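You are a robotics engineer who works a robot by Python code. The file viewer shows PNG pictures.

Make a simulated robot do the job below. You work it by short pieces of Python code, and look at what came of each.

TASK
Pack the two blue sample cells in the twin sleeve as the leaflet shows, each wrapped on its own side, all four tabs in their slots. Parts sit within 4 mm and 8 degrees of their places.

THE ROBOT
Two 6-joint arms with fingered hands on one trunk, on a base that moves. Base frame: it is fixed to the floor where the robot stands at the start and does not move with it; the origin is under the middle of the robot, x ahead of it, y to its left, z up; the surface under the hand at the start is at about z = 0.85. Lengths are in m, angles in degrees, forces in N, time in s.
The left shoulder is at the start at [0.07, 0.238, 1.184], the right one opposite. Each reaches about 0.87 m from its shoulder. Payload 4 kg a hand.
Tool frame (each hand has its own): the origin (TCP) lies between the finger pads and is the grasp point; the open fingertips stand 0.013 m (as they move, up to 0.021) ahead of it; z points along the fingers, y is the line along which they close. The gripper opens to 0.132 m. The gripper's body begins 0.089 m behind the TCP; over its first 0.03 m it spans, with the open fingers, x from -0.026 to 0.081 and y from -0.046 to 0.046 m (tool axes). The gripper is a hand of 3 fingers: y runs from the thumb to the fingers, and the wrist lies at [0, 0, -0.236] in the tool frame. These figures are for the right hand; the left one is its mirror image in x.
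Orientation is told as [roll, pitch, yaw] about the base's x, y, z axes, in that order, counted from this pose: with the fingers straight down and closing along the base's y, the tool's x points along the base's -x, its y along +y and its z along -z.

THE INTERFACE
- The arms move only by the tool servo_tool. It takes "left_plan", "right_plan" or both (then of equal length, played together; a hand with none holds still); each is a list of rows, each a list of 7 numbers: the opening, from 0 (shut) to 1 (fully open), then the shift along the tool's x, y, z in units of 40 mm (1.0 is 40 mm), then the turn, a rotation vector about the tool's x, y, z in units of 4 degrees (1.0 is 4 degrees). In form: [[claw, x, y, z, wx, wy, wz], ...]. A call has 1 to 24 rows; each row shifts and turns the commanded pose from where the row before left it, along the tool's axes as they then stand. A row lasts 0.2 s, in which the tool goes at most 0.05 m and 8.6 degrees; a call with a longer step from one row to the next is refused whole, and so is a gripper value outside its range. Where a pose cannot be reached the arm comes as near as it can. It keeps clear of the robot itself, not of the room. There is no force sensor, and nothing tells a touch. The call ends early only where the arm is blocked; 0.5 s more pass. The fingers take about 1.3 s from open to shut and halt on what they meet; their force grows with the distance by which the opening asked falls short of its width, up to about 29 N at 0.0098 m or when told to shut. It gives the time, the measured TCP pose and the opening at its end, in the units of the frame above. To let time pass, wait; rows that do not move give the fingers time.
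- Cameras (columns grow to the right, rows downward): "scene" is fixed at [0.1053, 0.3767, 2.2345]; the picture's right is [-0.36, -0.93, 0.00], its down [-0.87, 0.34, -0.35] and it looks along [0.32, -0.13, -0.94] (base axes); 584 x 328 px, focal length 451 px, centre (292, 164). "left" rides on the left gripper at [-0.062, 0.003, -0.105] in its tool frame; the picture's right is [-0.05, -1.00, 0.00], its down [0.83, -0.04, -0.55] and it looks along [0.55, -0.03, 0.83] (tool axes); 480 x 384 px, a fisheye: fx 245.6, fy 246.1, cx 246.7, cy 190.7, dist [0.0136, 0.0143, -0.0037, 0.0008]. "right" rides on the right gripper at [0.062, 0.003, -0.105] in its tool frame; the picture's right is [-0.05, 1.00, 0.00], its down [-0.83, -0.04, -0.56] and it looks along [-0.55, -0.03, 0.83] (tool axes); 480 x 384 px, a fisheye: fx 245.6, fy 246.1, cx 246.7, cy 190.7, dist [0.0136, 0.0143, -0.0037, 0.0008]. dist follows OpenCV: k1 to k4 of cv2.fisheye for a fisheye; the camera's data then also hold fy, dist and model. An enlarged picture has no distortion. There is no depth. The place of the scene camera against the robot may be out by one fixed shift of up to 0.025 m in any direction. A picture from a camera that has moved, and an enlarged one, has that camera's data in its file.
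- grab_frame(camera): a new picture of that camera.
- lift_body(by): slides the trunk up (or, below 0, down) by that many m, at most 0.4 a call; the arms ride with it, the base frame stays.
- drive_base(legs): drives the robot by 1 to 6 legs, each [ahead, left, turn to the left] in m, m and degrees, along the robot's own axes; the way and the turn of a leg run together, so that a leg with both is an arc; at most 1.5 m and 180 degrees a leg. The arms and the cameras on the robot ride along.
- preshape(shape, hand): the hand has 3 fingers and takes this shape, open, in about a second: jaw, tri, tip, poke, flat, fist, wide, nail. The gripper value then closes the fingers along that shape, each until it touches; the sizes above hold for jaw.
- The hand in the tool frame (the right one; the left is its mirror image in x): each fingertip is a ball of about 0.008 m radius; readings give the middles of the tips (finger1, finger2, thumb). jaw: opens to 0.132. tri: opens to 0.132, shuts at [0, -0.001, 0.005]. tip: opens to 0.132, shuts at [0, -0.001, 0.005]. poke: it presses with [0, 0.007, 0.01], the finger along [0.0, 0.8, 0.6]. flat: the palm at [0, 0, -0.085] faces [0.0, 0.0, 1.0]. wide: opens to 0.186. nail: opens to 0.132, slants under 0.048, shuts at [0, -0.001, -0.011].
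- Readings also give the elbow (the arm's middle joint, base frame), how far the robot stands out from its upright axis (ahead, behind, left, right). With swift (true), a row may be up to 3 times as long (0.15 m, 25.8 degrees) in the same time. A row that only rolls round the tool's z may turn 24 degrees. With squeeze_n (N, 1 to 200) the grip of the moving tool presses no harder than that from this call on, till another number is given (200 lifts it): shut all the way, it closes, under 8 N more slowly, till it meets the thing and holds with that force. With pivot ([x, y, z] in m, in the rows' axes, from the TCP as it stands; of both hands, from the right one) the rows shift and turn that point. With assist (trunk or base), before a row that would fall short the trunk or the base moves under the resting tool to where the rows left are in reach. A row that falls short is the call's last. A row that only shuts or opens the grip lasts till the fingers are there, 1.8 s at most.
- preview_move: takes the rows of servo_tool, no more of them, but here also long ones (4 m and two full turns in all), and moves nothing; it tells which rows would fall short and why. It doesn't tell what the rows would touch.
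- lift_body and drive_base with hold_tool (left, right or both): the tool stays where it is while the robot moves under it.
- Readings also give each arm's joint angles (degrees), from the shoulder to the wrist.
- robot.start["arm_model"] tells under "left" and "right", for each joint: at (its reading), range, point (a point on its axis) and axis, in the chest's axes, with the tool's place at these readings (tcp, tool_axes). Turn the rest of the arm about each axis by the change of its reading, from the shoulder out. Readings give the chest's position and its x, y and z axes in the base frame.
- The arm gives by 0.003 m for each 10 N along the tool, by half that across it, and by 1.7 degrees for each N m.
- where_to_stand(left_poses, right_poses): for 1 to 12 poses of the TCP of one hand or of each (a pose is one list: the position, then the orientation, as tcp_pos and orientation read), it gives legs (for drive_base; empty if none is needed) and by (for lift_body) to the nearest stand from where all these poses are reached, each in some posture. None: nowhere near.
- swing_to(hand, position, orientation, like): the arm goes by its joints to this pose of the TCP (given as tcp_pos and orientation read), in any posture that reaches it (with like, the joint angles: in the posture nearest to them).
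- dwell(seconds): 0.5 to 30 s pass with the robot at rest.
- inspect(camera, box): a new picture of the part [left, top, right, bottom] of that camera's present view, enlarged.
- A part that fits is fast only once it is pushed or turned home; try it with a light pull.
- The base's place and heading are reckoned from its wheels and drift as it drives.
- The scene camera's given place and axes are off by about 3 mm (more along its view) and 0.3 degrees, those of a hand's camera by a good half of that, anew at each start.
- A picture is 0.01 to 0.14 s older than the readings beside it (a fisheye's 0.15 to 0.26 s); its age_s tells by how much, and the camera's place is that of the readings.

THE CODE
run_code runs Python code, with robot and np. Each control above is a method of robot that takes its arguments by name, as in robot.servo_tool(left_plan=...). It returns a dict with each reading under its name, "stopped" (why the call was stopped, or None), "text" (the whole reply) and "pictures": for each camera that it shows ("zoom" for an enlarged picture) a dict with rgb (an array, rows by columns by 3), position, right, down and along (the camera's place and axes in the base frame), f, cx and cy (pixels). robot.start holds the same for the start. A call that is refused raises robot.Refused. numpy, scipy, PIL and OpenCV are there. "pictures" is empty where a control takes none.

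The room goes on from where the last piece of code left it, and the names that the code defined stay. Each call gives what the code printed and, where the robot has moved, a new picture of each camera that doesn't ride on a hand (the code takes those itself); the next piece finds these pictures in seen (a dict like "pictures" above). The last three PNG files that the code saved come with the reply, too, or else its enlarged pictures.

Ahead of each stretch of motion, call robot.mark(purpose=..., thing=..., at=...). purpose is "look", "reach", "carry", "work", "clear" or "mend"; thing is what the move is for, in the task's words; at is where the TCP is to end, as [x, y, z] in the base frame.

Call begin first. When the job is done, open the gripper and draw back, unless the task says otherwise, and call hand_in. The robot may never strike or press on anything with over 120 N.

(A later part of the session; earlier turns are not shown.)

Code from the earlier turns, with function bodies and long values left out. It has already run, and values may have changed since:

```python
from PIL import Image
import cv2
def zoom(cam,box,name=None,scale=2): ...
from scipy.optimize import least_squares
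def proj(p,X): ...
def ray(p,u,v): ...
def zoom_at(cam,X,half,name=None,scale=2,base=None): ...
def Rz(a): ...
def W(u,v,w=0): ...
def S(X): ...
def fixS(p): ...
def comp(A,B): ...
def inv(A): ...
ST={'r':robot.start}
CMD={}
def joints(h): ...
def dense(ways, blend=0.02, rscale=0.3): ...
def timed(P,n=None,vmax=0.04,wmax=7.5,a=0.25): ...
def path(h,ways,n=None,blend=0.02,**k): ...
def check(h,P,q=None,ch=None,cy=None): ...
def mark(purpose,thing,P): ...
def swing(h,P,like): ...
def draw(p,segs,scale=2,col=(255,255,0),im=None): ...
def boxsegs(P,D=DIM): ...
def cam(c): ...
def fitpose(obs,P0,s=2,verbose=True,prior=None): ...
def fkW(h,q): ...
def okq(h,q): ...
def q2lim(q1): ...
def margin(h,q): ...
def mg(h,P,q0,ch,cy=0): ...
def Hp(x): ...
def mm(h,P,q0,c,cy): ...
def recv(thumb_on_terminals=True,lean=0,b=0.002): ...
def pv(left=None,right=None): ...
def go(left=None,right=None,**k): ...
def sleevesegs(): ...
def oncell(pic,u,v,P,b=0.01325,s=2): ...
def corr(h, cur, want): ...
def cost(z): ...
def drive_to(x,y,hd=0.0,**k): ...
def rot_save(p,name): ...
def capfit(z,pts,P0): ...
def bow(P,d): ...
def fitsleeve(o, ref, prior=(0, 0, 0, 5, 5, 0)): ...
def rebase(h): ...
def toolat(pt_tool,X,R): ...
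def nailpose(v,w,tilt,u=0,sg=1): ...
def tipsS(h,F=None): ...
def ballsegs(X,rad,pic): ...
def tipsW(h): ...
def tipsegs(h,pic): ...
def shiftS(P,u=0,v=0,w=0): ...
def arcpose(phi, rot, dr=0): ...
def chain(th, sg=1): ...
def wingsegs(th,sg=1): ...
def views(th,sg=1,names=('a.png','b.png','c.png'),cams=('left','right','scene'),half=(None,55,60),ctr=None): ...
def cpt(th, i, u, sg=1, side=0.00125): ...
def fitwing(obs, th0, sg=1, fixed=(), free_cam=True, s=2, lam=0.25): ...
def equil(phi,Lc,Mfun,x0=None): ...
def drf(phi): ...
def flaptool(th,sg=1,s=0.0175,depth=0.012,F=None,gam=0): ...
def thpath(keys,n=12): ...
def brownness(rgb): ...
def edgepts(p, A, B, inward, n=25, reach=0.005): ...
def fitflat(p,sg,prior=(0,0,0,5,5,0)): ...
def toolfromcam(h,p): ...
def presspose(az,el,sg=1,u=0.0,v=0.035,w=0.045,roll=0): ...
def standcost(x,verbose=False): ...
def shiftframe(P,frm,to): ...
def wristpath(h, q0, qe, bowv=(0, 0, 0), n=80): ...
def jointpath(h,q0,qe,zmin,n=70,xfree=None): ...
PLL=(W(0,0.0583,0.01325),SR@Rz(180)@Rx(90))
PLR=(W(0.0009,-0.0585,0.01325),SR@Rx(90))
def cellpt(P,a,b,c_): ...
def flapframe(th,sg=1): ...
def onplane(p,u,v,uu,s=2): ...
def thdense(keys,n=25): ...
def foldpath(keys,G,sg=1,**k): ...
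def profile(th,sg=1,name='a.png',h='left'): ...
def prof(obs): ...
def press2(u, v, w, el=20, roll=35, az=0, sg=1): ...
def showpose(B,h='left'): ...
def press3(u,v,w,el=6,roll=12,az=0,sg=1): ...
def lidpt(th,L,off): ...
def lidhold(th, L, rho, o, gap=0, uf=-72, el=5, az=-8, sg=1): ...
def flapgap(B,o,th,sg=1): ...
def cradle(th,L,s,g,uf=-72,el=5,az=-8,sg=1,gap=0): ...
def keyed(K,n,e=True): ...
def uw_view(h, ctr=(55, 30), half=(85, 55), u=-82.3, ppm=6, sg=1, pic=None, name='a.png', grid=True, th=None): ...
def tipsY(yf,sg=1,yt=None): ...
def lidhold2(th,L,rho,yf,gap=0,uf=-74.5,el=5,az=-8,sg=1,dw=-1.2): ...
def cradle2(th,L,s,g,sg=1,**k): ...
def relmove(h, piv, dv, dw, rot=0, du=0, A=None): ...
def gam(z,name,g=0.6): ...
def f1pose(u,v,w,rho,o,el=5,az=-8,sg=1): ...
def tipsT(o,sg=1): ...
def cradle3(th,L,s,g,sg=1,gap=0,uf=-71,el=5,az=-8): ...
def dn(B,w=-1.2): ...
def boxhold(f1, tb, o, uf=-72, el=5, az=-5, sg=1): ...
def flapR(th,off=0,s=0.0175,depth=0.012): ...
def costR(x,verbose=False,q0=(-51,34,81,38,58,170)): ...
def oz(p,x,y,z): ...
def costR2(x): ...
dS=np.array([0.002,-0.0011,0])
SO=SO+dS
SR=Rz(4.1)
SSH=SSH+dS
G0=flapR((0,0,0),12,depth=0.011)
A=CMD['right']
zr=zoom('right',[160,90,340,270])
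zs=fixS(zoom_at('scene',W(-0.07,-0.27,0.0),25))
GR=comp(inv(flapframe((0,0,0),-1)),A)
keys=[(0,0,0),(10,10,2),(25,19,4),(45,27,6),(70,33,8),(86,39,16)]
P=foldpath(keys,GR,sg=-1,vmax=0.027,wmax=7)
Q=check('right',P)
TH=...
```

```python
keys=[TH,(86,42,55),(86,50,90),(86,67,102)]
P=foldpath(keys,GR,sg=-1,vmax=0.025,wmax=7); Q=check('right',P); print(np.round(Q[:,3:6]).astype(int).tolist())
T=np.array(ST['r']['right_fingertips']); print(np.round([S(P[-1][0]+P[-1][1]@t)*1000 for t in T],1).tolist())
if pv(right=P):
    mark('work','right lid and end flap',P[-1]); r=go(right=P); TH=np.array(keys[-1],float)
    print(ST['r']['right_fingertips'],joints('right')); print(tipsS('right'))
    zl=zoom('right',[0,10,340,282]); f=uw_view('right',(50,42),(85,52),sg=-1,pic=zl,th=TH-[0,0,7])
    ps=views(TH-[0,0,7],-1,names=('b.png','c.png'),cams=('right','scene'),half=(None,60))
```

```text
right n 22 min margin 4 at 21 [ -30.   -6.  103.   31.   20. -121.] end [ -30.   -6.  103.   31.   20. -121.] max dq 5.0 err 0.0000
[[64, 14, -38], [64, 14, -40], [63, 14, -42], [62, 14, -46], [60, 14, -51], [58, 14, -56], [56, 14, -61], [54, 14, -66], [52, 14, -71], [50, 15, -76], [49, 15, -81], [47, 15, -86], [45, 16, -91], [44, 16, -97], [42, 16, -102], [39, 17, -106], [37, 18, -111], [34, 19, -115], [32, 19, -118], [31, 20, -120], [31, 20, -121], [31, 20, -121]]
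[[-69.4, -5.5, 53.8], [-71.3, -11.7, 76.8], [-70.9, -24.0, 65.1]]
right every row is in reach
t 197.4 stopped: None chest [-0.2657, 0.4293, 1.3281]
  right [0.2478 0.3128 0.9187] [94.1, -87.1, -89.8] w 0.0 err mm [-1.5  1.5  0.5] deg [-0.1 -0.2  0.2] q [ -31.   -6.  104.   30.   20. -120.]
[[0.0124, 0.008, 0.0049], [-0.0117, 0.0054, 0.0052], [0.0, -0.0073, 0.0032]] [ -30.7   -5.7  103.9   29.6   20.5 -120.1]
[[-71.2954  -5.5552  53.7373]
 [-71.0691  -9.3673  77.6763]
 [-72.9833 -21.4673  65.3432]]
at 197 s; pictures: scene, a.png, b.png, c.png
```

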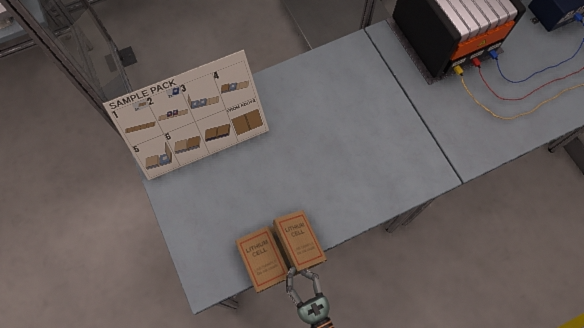

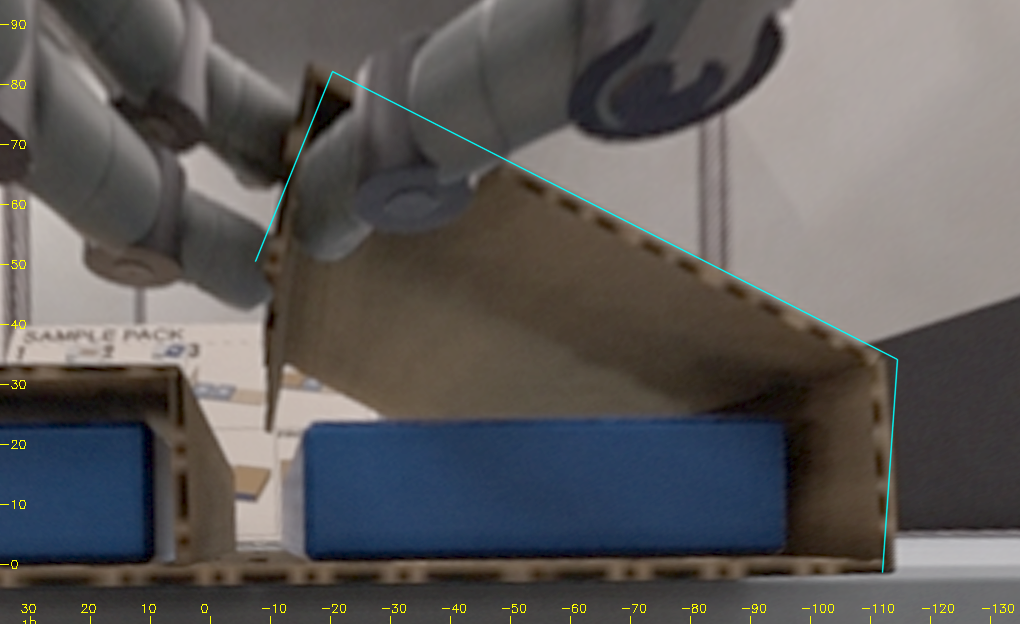

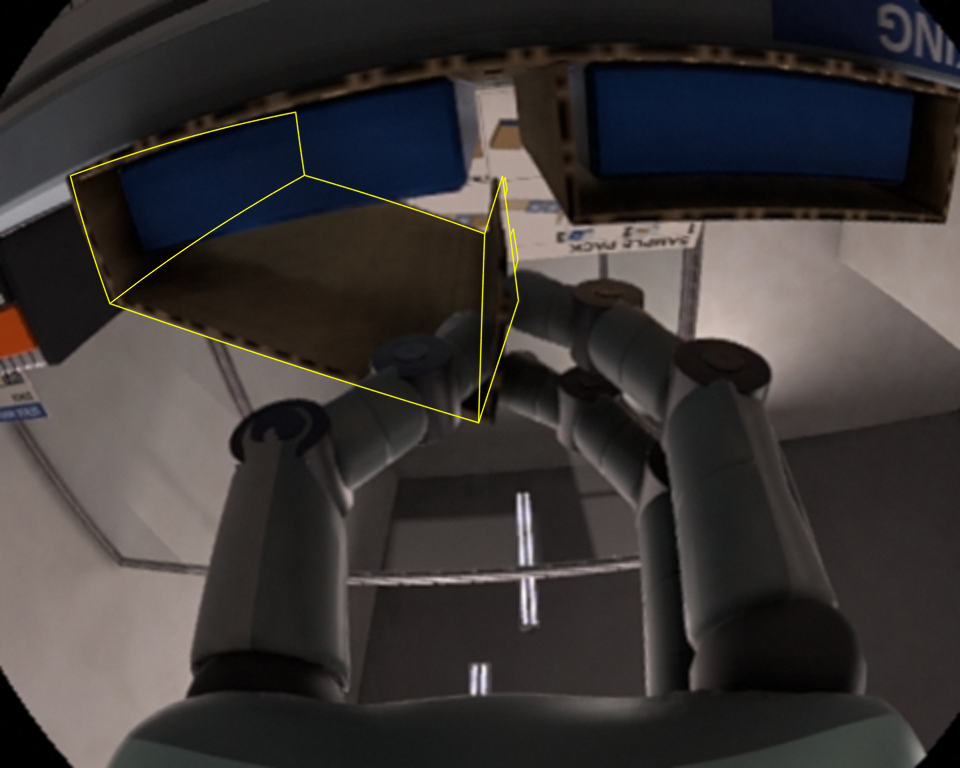

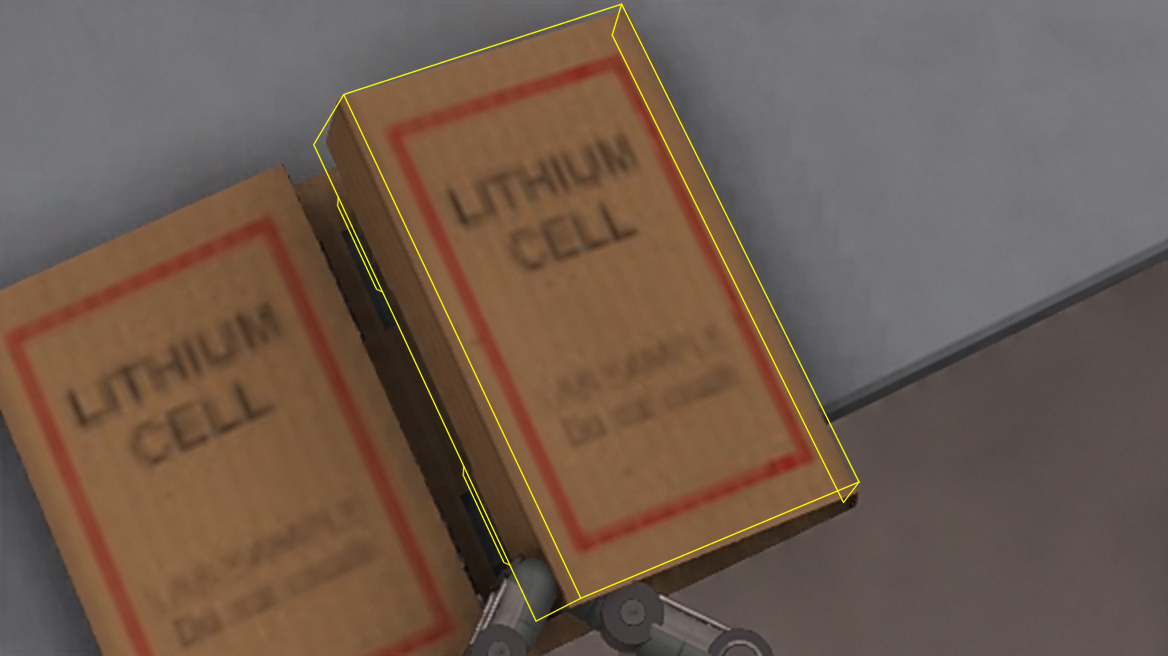

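```python
keys=[TH,(84,69,113)]
P=foldpath(keys,GR,sg=-1,vmax=0.02,wmax=3.5); Q=check('right',P)
if pv(right=P):
    r=go(right=P); TH=np.array(keys[-1],float)
    print(ST['r']['right_fingertips'],joints('right')); print(tipsS('right'))
    zl=zoom('right',[0,10,340,282]); f=uw_view('right',(50,42),(85,52),sg=-1,pic=zl)
    z2=zoom('right',[180,70,330,220]); gam(z2,'b.png')
    zs=fixS(zoom_at('scene',W(-0.06,-0.02,0.07),25,'c.png'))
```

```text
right n 5 min margin 4 at 0 [ -30.   -6.  103.   31.   20. -123.] end [ -30.   -5.  103.   32.   21. -133.] max dq 3.0 err 0.0000
right every row is in reach
t 198.9 stopped: None chest [-0.265, 0.429, 1.3269]
  right [0.2483 0.3066 0.9165] [-92.9, -83.3, 96.9] w 0.0 err mm [-1.3 -0.2 -1.1] deg [ 1.3 -0.2 -0.1] q [ -31.   -5.  104.   30.   21. -130.]
[[0.0124, 0.0093, 0.0053], [-0.0116, 0.0055, 0.0038], [0.0, -0.0073, 0.0032]] [ -30.8   -4.8  103.5   30.5   21.3 -129.8]
[[-70.7641 -12.6232  50.1323]
 [-72.4087 -13.5984  74.4023]
 [-72.9692 -27.6622  64.3695]]
at 199 s; pictures: scene, a.png, b.png, c.png
```

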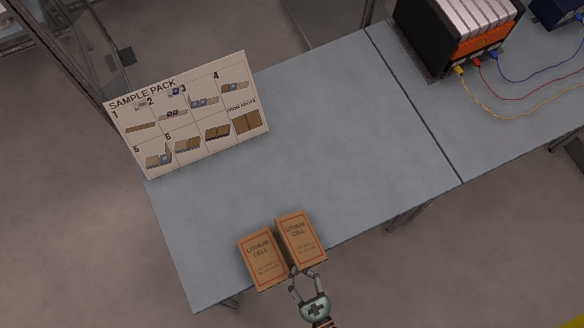

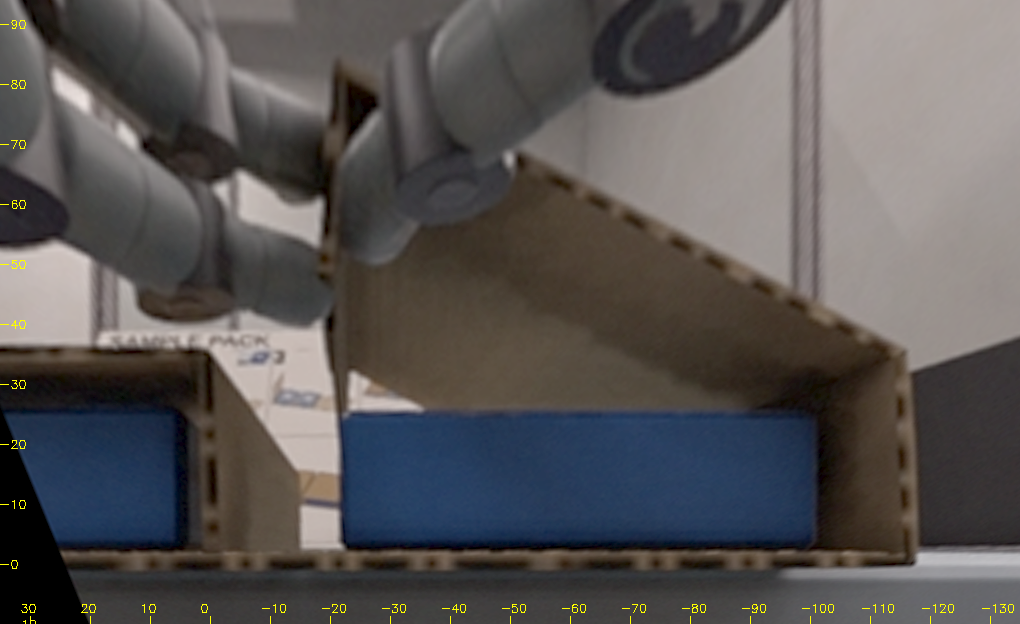

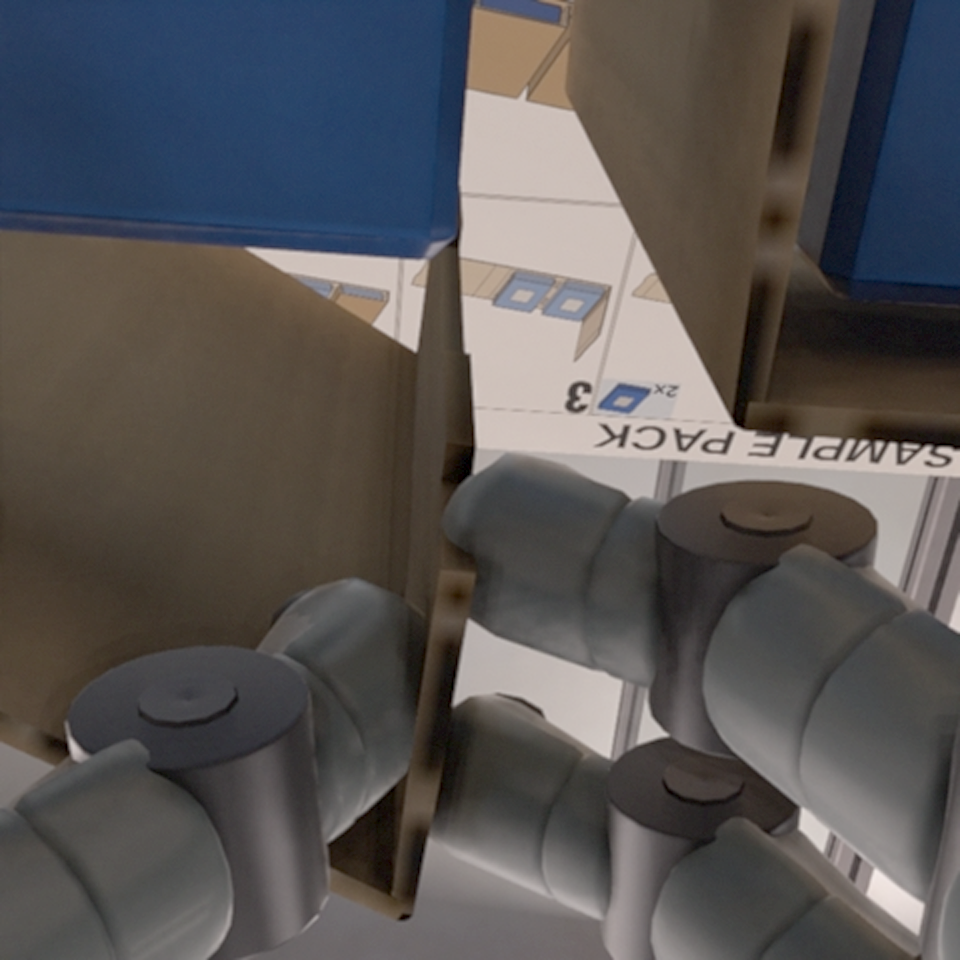

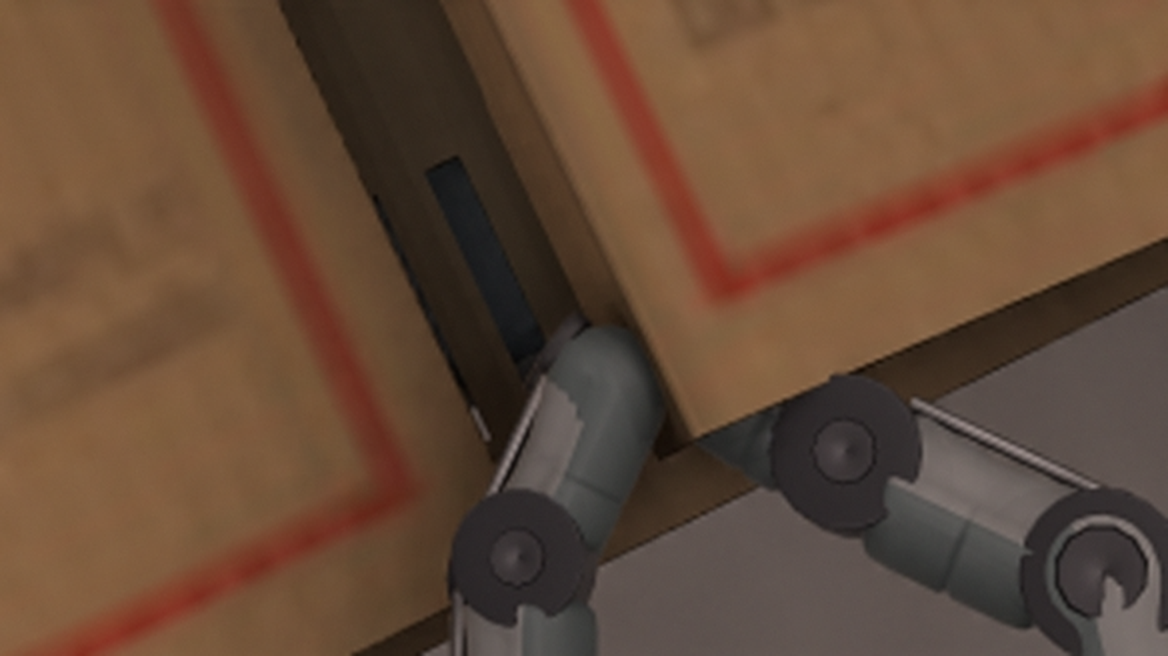

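```python
zs=fixS(zoom_at('scene',W(0.0,0.03,0.02),60)); Image.fromarray(draw(zs,wingsegs((90,90,90),1)+wingsegs((93,60,113),-1))).save('a.png')
zs2=fixS(zoom_at('scene',W(0.0,0.0,0.02),60,'b.png'))
```

```text
at 199 s; pictures: a.png, b.png
```

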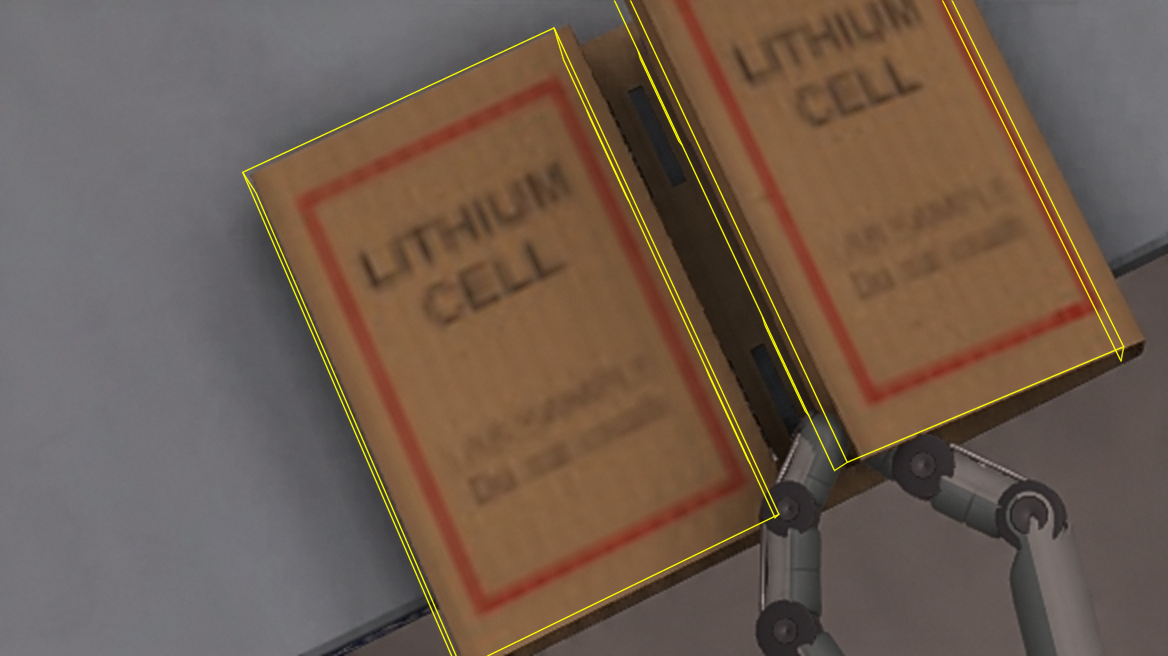

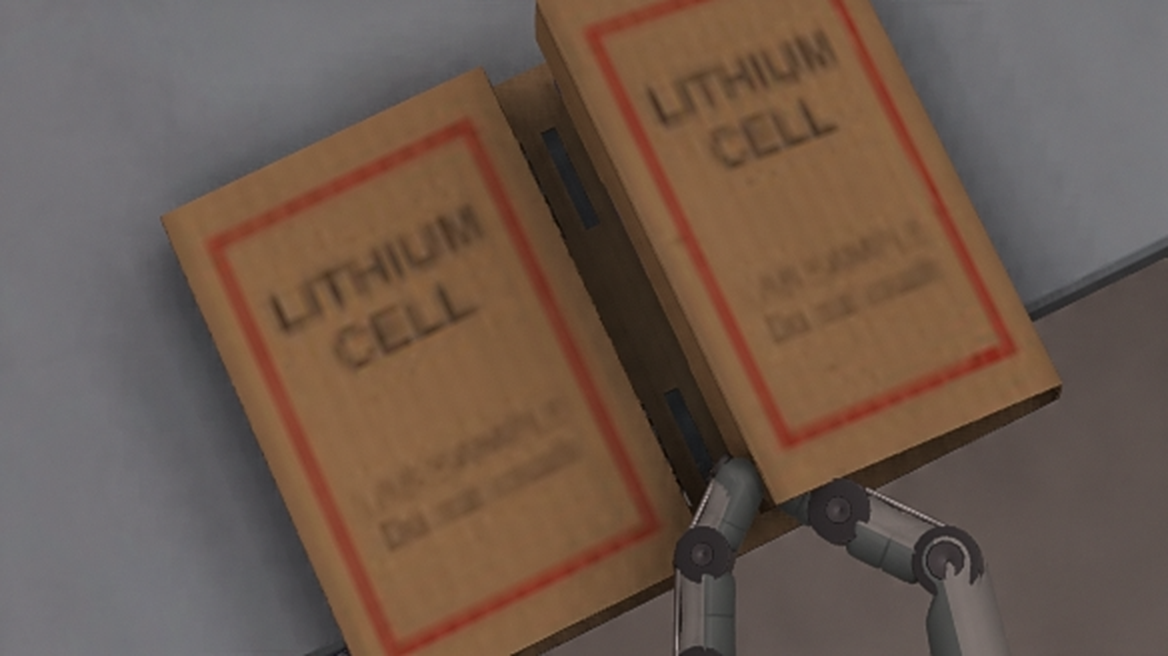

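```python
def sw(p,x,y,w): 
    d=ray(p,x/2,y/2); t=(SO[2]+w/1000-p['position'][2])/d[2]; return np.round(S(p['position']+t*d)*1000,1)
print('before',sw(ps[1],283,165,35),sw(ps[1],450,633,35),sw(ps[1],7,338,35))
print('now   ',sw(zs2,483,67,35),sw(zs2,659,524,35),sw(zs2,207,244,35),sw(zs2,161,218,35))
def reg(p,q,X,r=0.03):
    g=np.linspace(-r,r,160); U,V=np.meshgrid(g,g); Y=SO+np.stack([X[0]+U,X[1]+V,X[2]+0*U],-1).reshape(-1,3)@SR.T
    ims=[]
    for z in (p,q):
        uv=proj(z,Y).reshape(160,160,2).astype(np.float32)-0.5; im=cv2.remap(z['rgb'],uv[...,0],uv[...,1],cv2.INTER_CUBIC,borderMode=cv2.BORDER_REPLICATE).astype(np.float32); ims.append(im[...,1]/im[...,1].mean())
    M=np.eye(2,3,dtype=np.float32); cc,M=cv2.findTransformECC(ims[0],ims[1],M,cv2.MOTION_EUCLIDEAN,(3,100,1e-6),None,5)
    c=M@np.array([80,80,1])-80; return np.round(c*2*r/159*1000,2),round(float(np.degrees(np.arctan2(M[1,0],M[0,0]))),2),round(cc,3)
print(reg(ps[1],zs2,(0.04,0.055,0.035),0.035))
```

```text
before [81.  3. 35.] [-69.8  16.4  35. ] [ 68.3 101.4  35. ]
now    [80.5  1.4 35. ] [-68.6  11.1  35. ] [ 66.6 100.4  35. ] [ 80. 110.  35.]
(array([-1.15, -1.9 ]), 0.96, 0.976)
at 199 s; pictures: none, as the robot has not moved
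```

```python
A=CMD['right']
P1=[comp(flapframe(t,-1),GR) for t in [(84.3,68.5,109),(85,67.5,104),(85,66.5,100),(85,65,98)]]
THR=(67,34,86); oR=0.62
B1=shiftS(P1[-1],-27,-4,12); B2=lidhold(THR,58,30,oR,gap=12,uf=-114,sg=-1)
P2=timed(dense([P1[-1],B1,B2],0.012),vmax=0.018,wmax=6)
P=P1+P2; ops=[0,0,0.07,0.07]+[0.07]*3+[oR]*(len(P2)-3)
for B,o in zip(P,ops): print(round(o,2),np.round([S(B[0]+B[1]@t)*1000 for t in tipsT(o,-1)]).tolist())
Q=check('right',P); print(np.round(Q[:,3:6]).astype(int).tolist()); pv(right=P)
```

```text
0 [[-70.0, -12.0, 53.0], [-70.0, -10.0, 77.0], [-71.0, -27.0, 66.0]]
0 [[-70.0, -9.0, 54.0], [-70.0, -10.0, 78.0], [-71.0, -26.0, 66.0]]
0.07 [[-70.0, -3.0, 57.0], [-70.0, -5.0, 81.0], [-71.0, -30.0, 66.0]]
0.07 [[-70.0, -2.0, 61.0], [-70.0, -7.0, 85.0], [-71.0, -30.0, 68.0]]
0.07 [[-73.0, -3.0, 63.0], [-73.0, -7.0, 86.0], [-74.0, -30.0, 70.0]]
0.07 [[-87.0, -5.0, 69.0], [-87.0, -9.0, 92.0], [-88.0, -32.0, 76.0]]
0.07 [[-98.0, -14.0, 77.0], [-98.0, -19.0, 101.0], [-99.0, -42.0, 84.0]]
0.62 [[-103.0, 6.0, 96.0], [-102.0, -1.0, 119.0], [-100.0, -92.0, 80.0]]
0.62 [[-107.0, -11.0, 108.0], [-105.0, -19.0, 130.0], [-102.0, -107.0, 84.0]]
0.62 [[-110.0, -27.0, 119.0], [-108.0, -37.0, 141.0], [-104.0, -121.0, 88.0]]
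0.62 [[-113.0, -41.0, 128.0], [-110.0, -52.0, 149.0], [-105.0, -133.0, 91.0]]
0.62 [[-114.0, -45.0, 131.0], [-111.0, -56.0, 152.0], [-106.0, -136.0, 92.0]]
right n 12 min margin 3 at 5 [ -34.   -6.  108.   30.   19. -114.] end [ -46.   24.  123.   79.   21. -118.] max dq 13.0 err 0.0000
[[32, 20, -129], [32, 20, -123], [32, 20, -119], [32, 19, -116], [32, 19, -116], [30, 19, -114], [33, 18, -113], [45, 16, -116], [58, 16, -120], [70, 18, -121], [77, 20, -119], [79, 21, -118]]
right every row is in reach
at 199 s; pictures: scene
```

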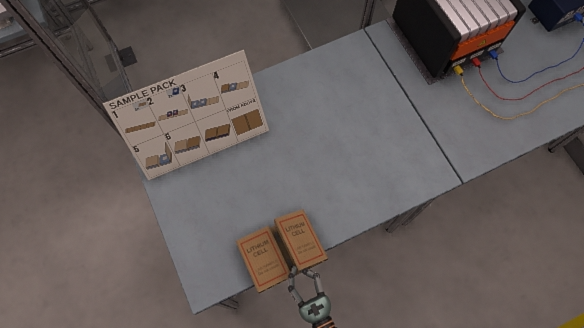

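```python
mark('clear','end flap of the right wing',P[-1]); r=go(right=P,ro=ops)
print(ST['r']['right_fingertips']); print(tipsS('right'))
zl=zoom('right',[40,0,400,330]); f=uw_view('right',(60,68),(90,80),sg=-1,ppm=5.5,pic=zl,th=THR)
ps=views(THR,-1,names=('b.png','c.png'),cams=('right','scene'),half=(None,65),ctr=W(0,-0.02,0.04))
```

```text
t 202.5 stopped: None chest [-0.2668, 0.4262, 1.3274]
  right [0.2146 0.2315 0.9708] [80.2, -59.8, -69.2] w 0.08 err mm [-1.8  0.5  0.4] deg [-0.1 -0.1  0.2] q [ -47.   24.  123.   78.   21. -118.]
[[0.0124, 0.0475, 0.0051], [-0.0117, 0.0484, 0.0049], [0.0004, -0.0493, 0.0031]]
[[-115.7813  -45.1348  130.1911]
 [-112.5685  -55.9965  151.4834]
 [-108.11   -134.8994   92.7519]]
at 203 s; pictures: scene, a.png, b.png, c.png
```

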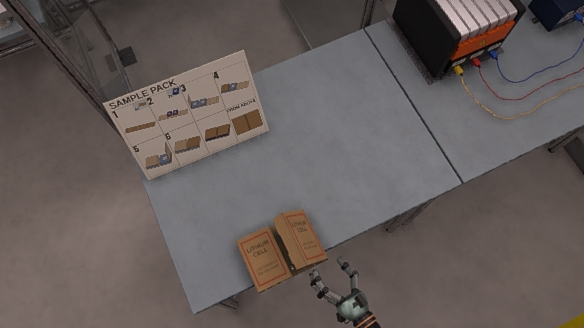

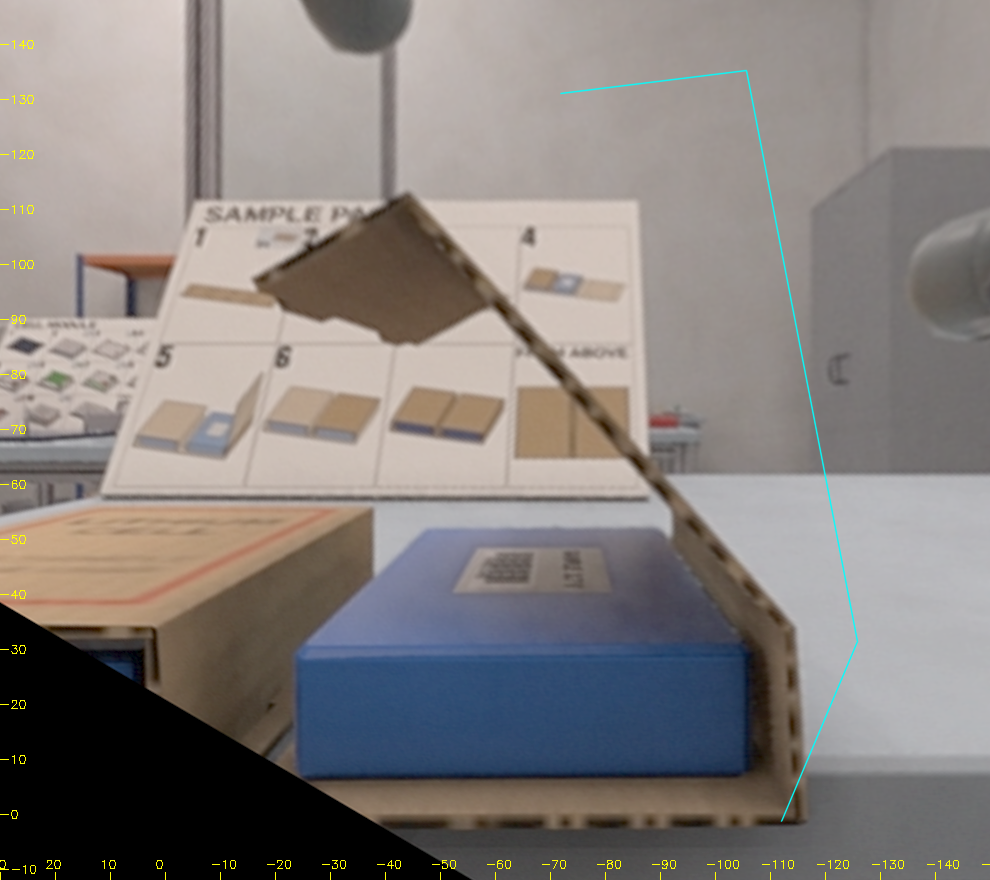

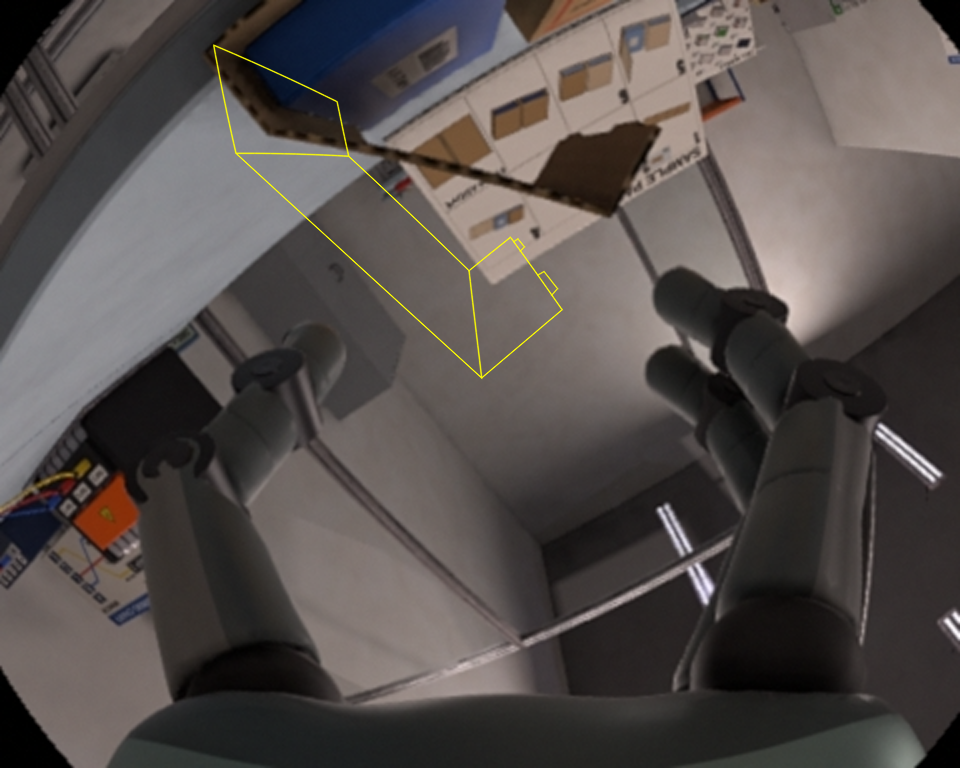

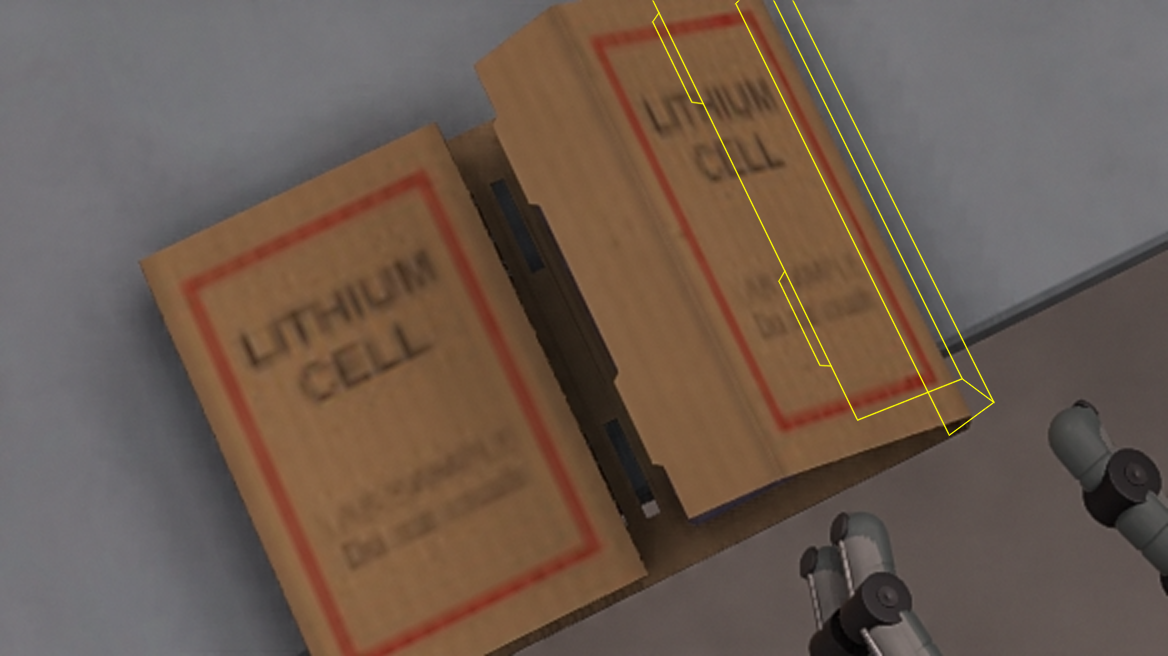

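```python
za=zoom_at('right',W(-0.07,-0.108,0.016),42); fa=uw_view('right',(106,20),(26,26),sg=-1,ppm=18,pic=za,name='a.png')
zb=zoom_at('right',W(-0.07,-0.05,0.016),95); fb=uw_view('right',(50,22),(72,36),sg=-1,ppm=8,pic=zb,name='b.png')
zs=fixS(zoom_at('scene',W(0.0,-0.09,0.02),48,'c.png'))
print(S(za['position'])*1000)
```

```text
[-228.1376  -74.8804   75.2   ]
at 203 s; pictures: a.png, b.png, c.png
```

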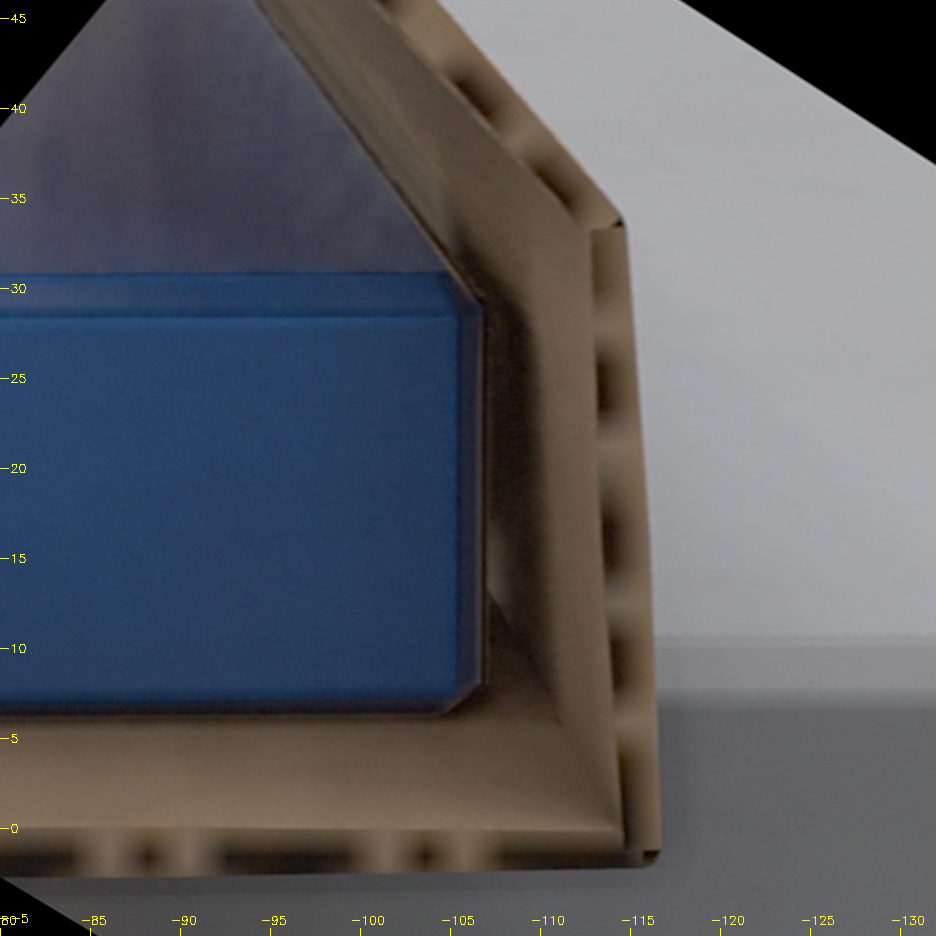

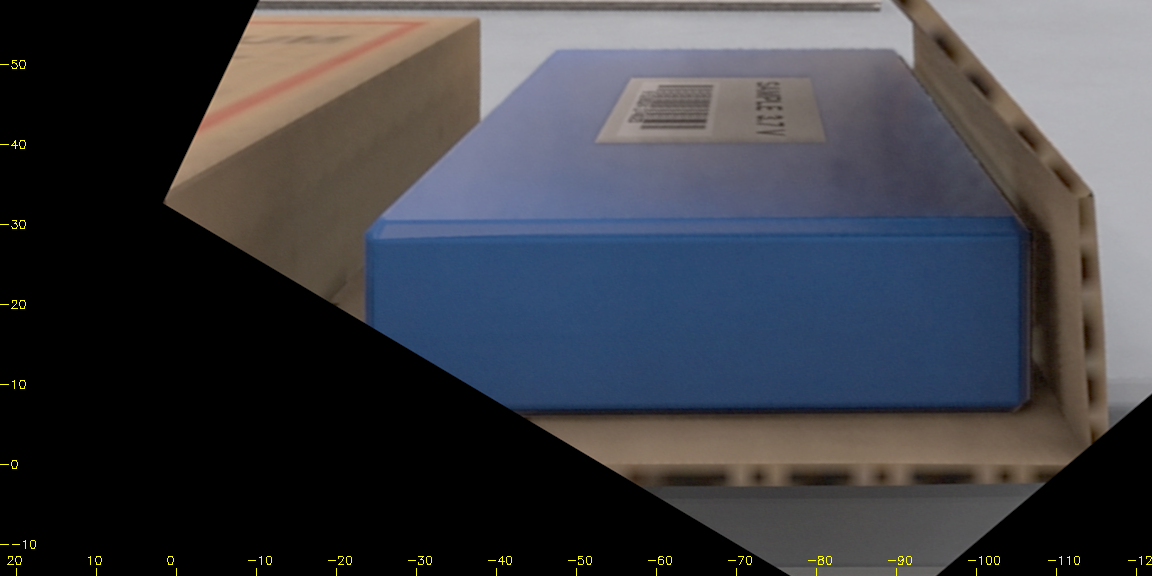

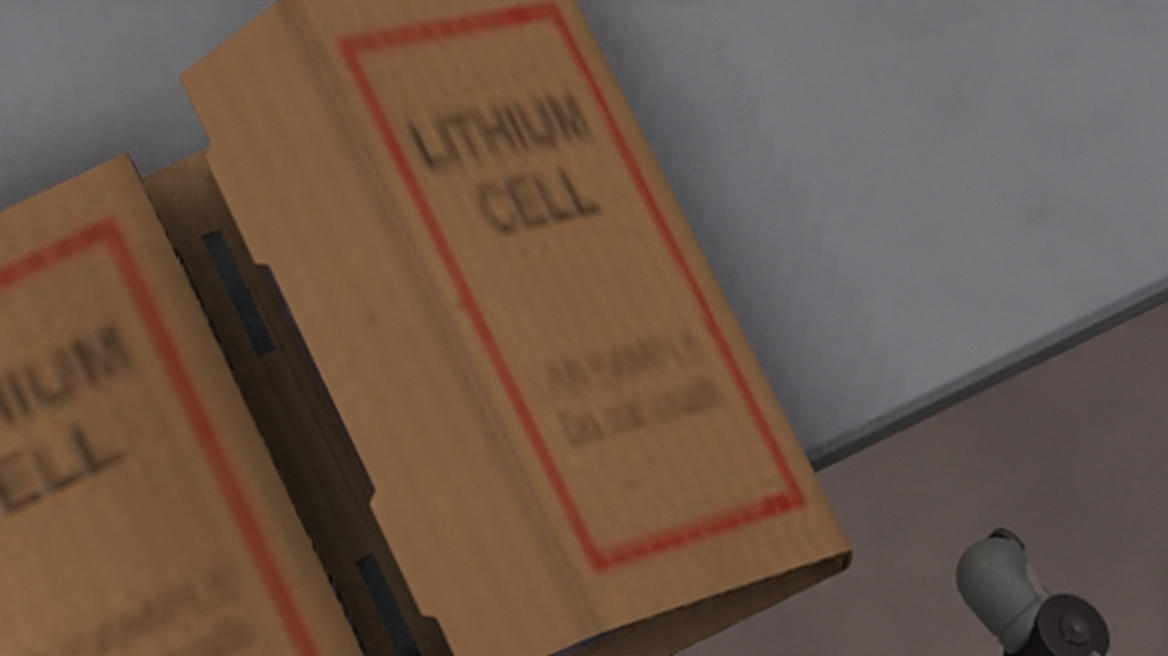

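```python
zc=zoom_at('right',W(-0.04,0.0,0.025),70); fc=uw_view('right',(10,30),(50,36),sg=-1,ppm=10,pic=zc,name='a.png')
zd=zoom_at('right',W(0.03,-0.058,0.026),50); fd=uw_view('right',(68,45),(42,18),sg=-1,ppm=13,pic=zd,name='b.png')
ze=zoom_at('right',W(-0.06,-0.02,0.10),50); fe=uw_view('right',(38,97),(32,22),sg=-1,ppm=16,pic=ze,name='c.png')
```

```text
at 203 s; pictures: a.png, b.png, c.png
```

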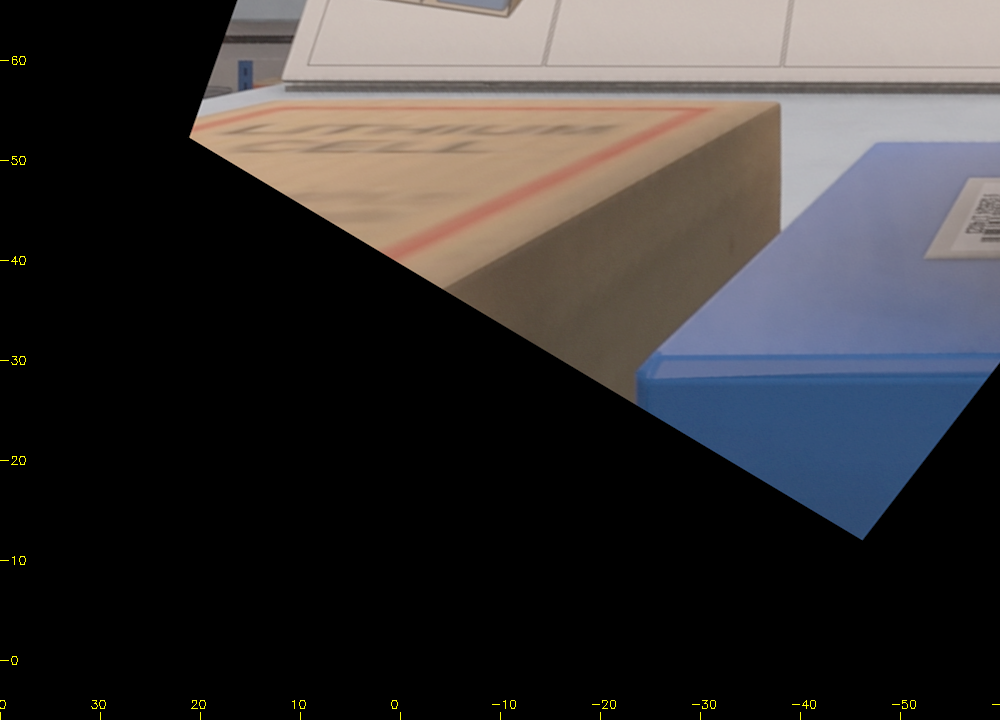

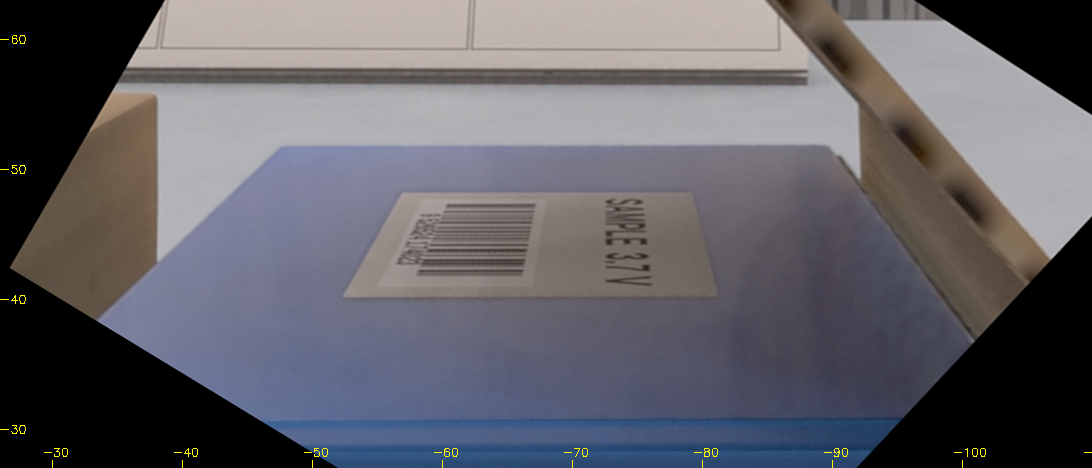

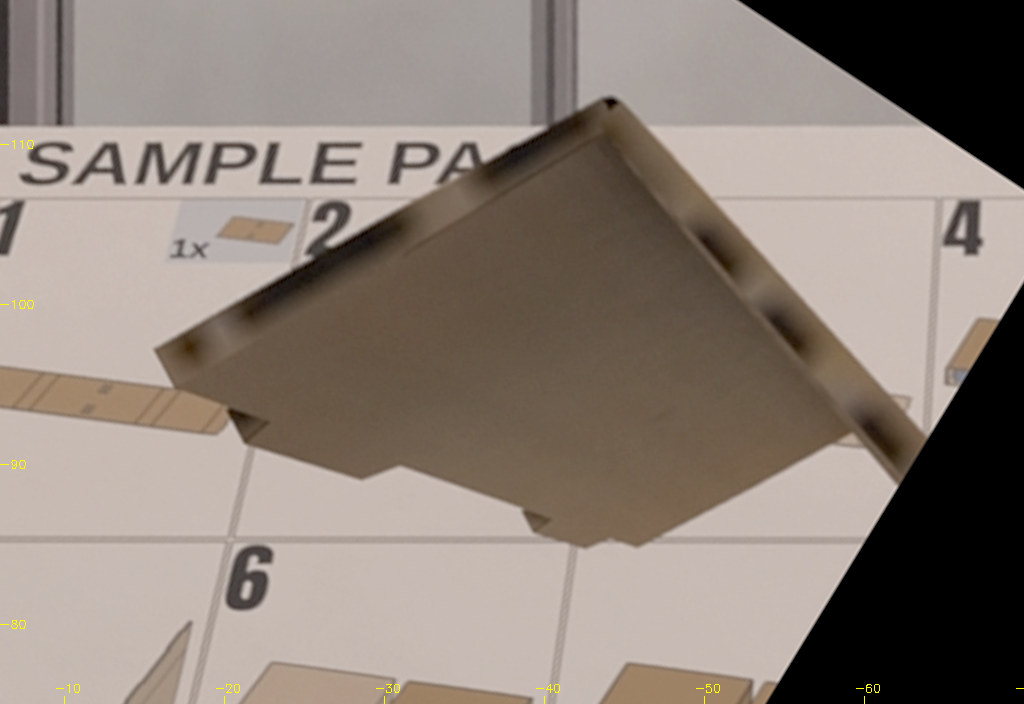

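```python
Cw=za['position']
def rayA(vw): d=W(-0.0823,vw[0]/1000,vw[1]/1000)-Cw; return d/np.linalg.norm(d)
OB=[((-114.6,-0.2),(-82.3,-110.75,0)),((1.6,34),(-82.3,5.05,34.9)),((-38,55.8),(82.3,5.05,34.9)),((-92.2,51.5),(82.3,-109.4,26.0)),((-60,-0.05),None),((-113.8,33.3),(-82.3,-110.15,33.7))]
def frm(x): dR=Rz(x[3]); return SO+SR@x[:3]/1000,dR@SR
def res(x):
    O,R_=frm(x); o=[]
    for vw,X in OB:
        if X is None: continue
        o+=list(np.cross(rayA(vw),O+R_@np.array(X)/1000-Cw)*1000)
    return o
so=least_squares(res,np.zeros(4)); print(np.round(so.x,2),np.round(np.linalg.norm(np.reshape(so.fun,(-1,3)),axis=1),2)); F=frm(so.x)
def hit(vw,axis,val,F):
    d=F[1].T@rayA(vw); c=F[1].T@(Cw-F[0])*1000; return c+d*(val-c[axis])/d[axis]
L=np.array([hit(fd(x,y),2,26.55,F) for x,y in [(343,297),(717,296),(693,192),(401,192)]]); print(np.round(L,1),L.mean(0))
print([np.round(hit(vw,2,26.5,F),1).tolist() for vw in [fd(282,146),fd(828,146),fb(383,219),fb(1014,217)]])
print([np.round(hit(vw,2,0.3,F),1).tolist() for vw in [fb(600,411),fb(1012,411)]])
h3=hit(fe(608,115),0,-82.3,F); e_=hit(fe(165,368),0,-79.3,F); h2=hit((-113.8,33.3),0,-82.3,F); print(h2,h3,e_)
a2=np.degrees(np.arctan2(h3[2]-h2[2],-(h3[1]-h2[1]))); a3=np.degrees(np.arctan2(e_[2]-h3[2],-(e_[1]-h3[1])))%360; print(a2,a3,a3-a2,np.linalg.norm((h3-h2)[1:]),np.linalg.norm((e_-h3)[1:]))
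```

```text
[-0.82 -2.97 -0.78  0.67] [0.31 0.13 0.36 0.66 0.26]
[[-21.8 -39.9  26.6]
 [-22.3 -80.6  26.6]
 [ 38.7 -80.5  26.6]
 [ 39.2 -39.3  26.6]] [  8.4548 -60.059   26.55  ]
[[80.9, -15.4, 26.5], [79.8, -104.2, 26.5], [-65.7, -16.8, 26.5], [-65.7, -104.6, 26.5]]
[[-67.0, -47.0, 0.3], [-67.6, -103.8, 0.3]]
[ -82.3    -110.0067   33.9438] [-82.3    -40.1484 112.4935] [-79.3    -11.4761  97.1108]
131.6483269084429 208.2136504861211 76.56532357767821 105.12011061027796 32.538117363390775
at 203 s; pictures: none, as the robot has not moved
```

```python
def scenefit(p,slots,label):
    def res(x):
        O=SO+SR@np.array([x[0],x[1],0])/1000; R_=Rz(x[2])@SR
        return np.concatenate([proj(p,O+R_@np.array([u,v,0])/1000)*2-np.array(xy) for xy,(u,v) in slots])
    so=least_squares(res,np.zeros(3)); x=so.x; O=SO+SR@np.array([x[0],x[1],0])/1000; R_=Rz(x[2])@SR
    out=[]
    for xy in label:
        d=ray(p,xy[0]/2,xy[1]/2); t=(O[2]+0.0266-p['position'][2])/d[2]; out.append(R_.T@(p['position']+t*d-O)*1000)
    print(np.round(x,2),np.round(so.fun,1)); print(np.round(out,1).tolist(),np.mean(out,0))
scenefit(zs2,[((532,123),(62.1,-3.5)),((547,118),(62.1,-8.2)),((590,217),(28.2,-8.2)),((574,222),(28.2,-3.5)),((653,384),(-28.2,-3.5)),((667,380),(-28.2,-8.2)),((711,482),(-62.1,-8.2)),((697,487),(-62.1,-3.5))],[(675,140),(793,86),(878,262),(759,319)])
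print(SSH,PLR[0],S(PLR[0]),PLL[0])
```

```text
[ 2.55 -2.79 -0.46] [ 0.5  1.8 -0.9  0.6  0.2 -1.7  2.6 -0.4 -1.5  2.  -1.7 -0.5  0.3 -1.7  0.5 -0.1]
[[33.6, -40.2, 26.6], [33.5, -80.7, 26.6], [-27.1, -81.0, 26.6], [-27.4, -40.4, 26.6]] [  3.158  -60.5738  26.6   ]
[-0.0043  0.0048 -0.0056] [0.326  0.2752 0.8662] [-0.0009 -0.0573  0.0132] [0.3165 0.3916 0.8662]
at 203 s; pictures: none, as the robot has not moved
```

```python
p123=fixS(zoom_at('scene',W(0,*chain((45,24,8),1)[:4].mean(0)),60))
scenefit(p123,[((1098,207),(-28.2,8.2)),((1112,201),(-28.2,3.5)),((1155,300),(-62.1,3.5)),((1141,308),(-62.1,8.2)),((1018,43),(28.2,8.2)),((1033,36),(28.2,3.5)),((1054,26),(28.2,-3.5)),((1068,20),(28.2,-8.2))],[(805,119),(927,64),(1008,244),(886,302)])
p126=fixS(zoom_at('scene',W(0,*chain((88,38,18),1)[:4].mean(0)),60))
scenefit(p126,[((764,45),(62.1,-3.5)),((779,39),(62.1,-8.2)),((821,137),(28.2,-8.2)),((806,143),(28.2,-3.5)),((886,302),(-28.2,-3.5)),((900,297),(-28.2,-8.2)),((946,399),(-62.1,-8.2)),((931,404),(-62.1,-3.5)),((851,319),(-28.2,8.2)),((864,314),(-28.2,3.5)),((910,414),(-62.1,3.5)),((896,420),(-62.1,8.2))],[(905,69),(1022,14),(1106,188),(989,246)])
def showleaf():
    p=zoom('right',[220,0,360,120]); gam(p,'a.png',0.8)
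showleaf()
```

```text
[ 2.56 -3.17  0.  ] [-2.1 -0.2 -2.4 -0.8  1.3  0.8  1.4 -0.5  2.  -0.4  0.6  0.2 -0.2  0.7 -0.6  0.3]
[[30.3, 78.6, 26.6], [29.6, 38.0, 26.6], [-30.6, 38.2, 26.6], [-30.5, 78.6, 26.6]] [-0.2987 58.3635 26.6   ]
[ 2.06 -3.05  0.07] [ 0.2  1.3 -1.4  1.   1.3 -1.6  2.8 -1.2 -1.4  2.  -1.9  0.5 -1.3 -2.   0.  -0.4 -0.3  1.3  0.3 -0.3  0.7 -0.5  1.   0.1]
[[31.1, -38.8, 26.6], [31.1, -79.5, 26.6], [-29.3, -79.2, 26.6], [-29.8, -38.7, 26.6]] [  0.7871 -59.0357  26.6   ]
at 203 s; pictures: a.png
```

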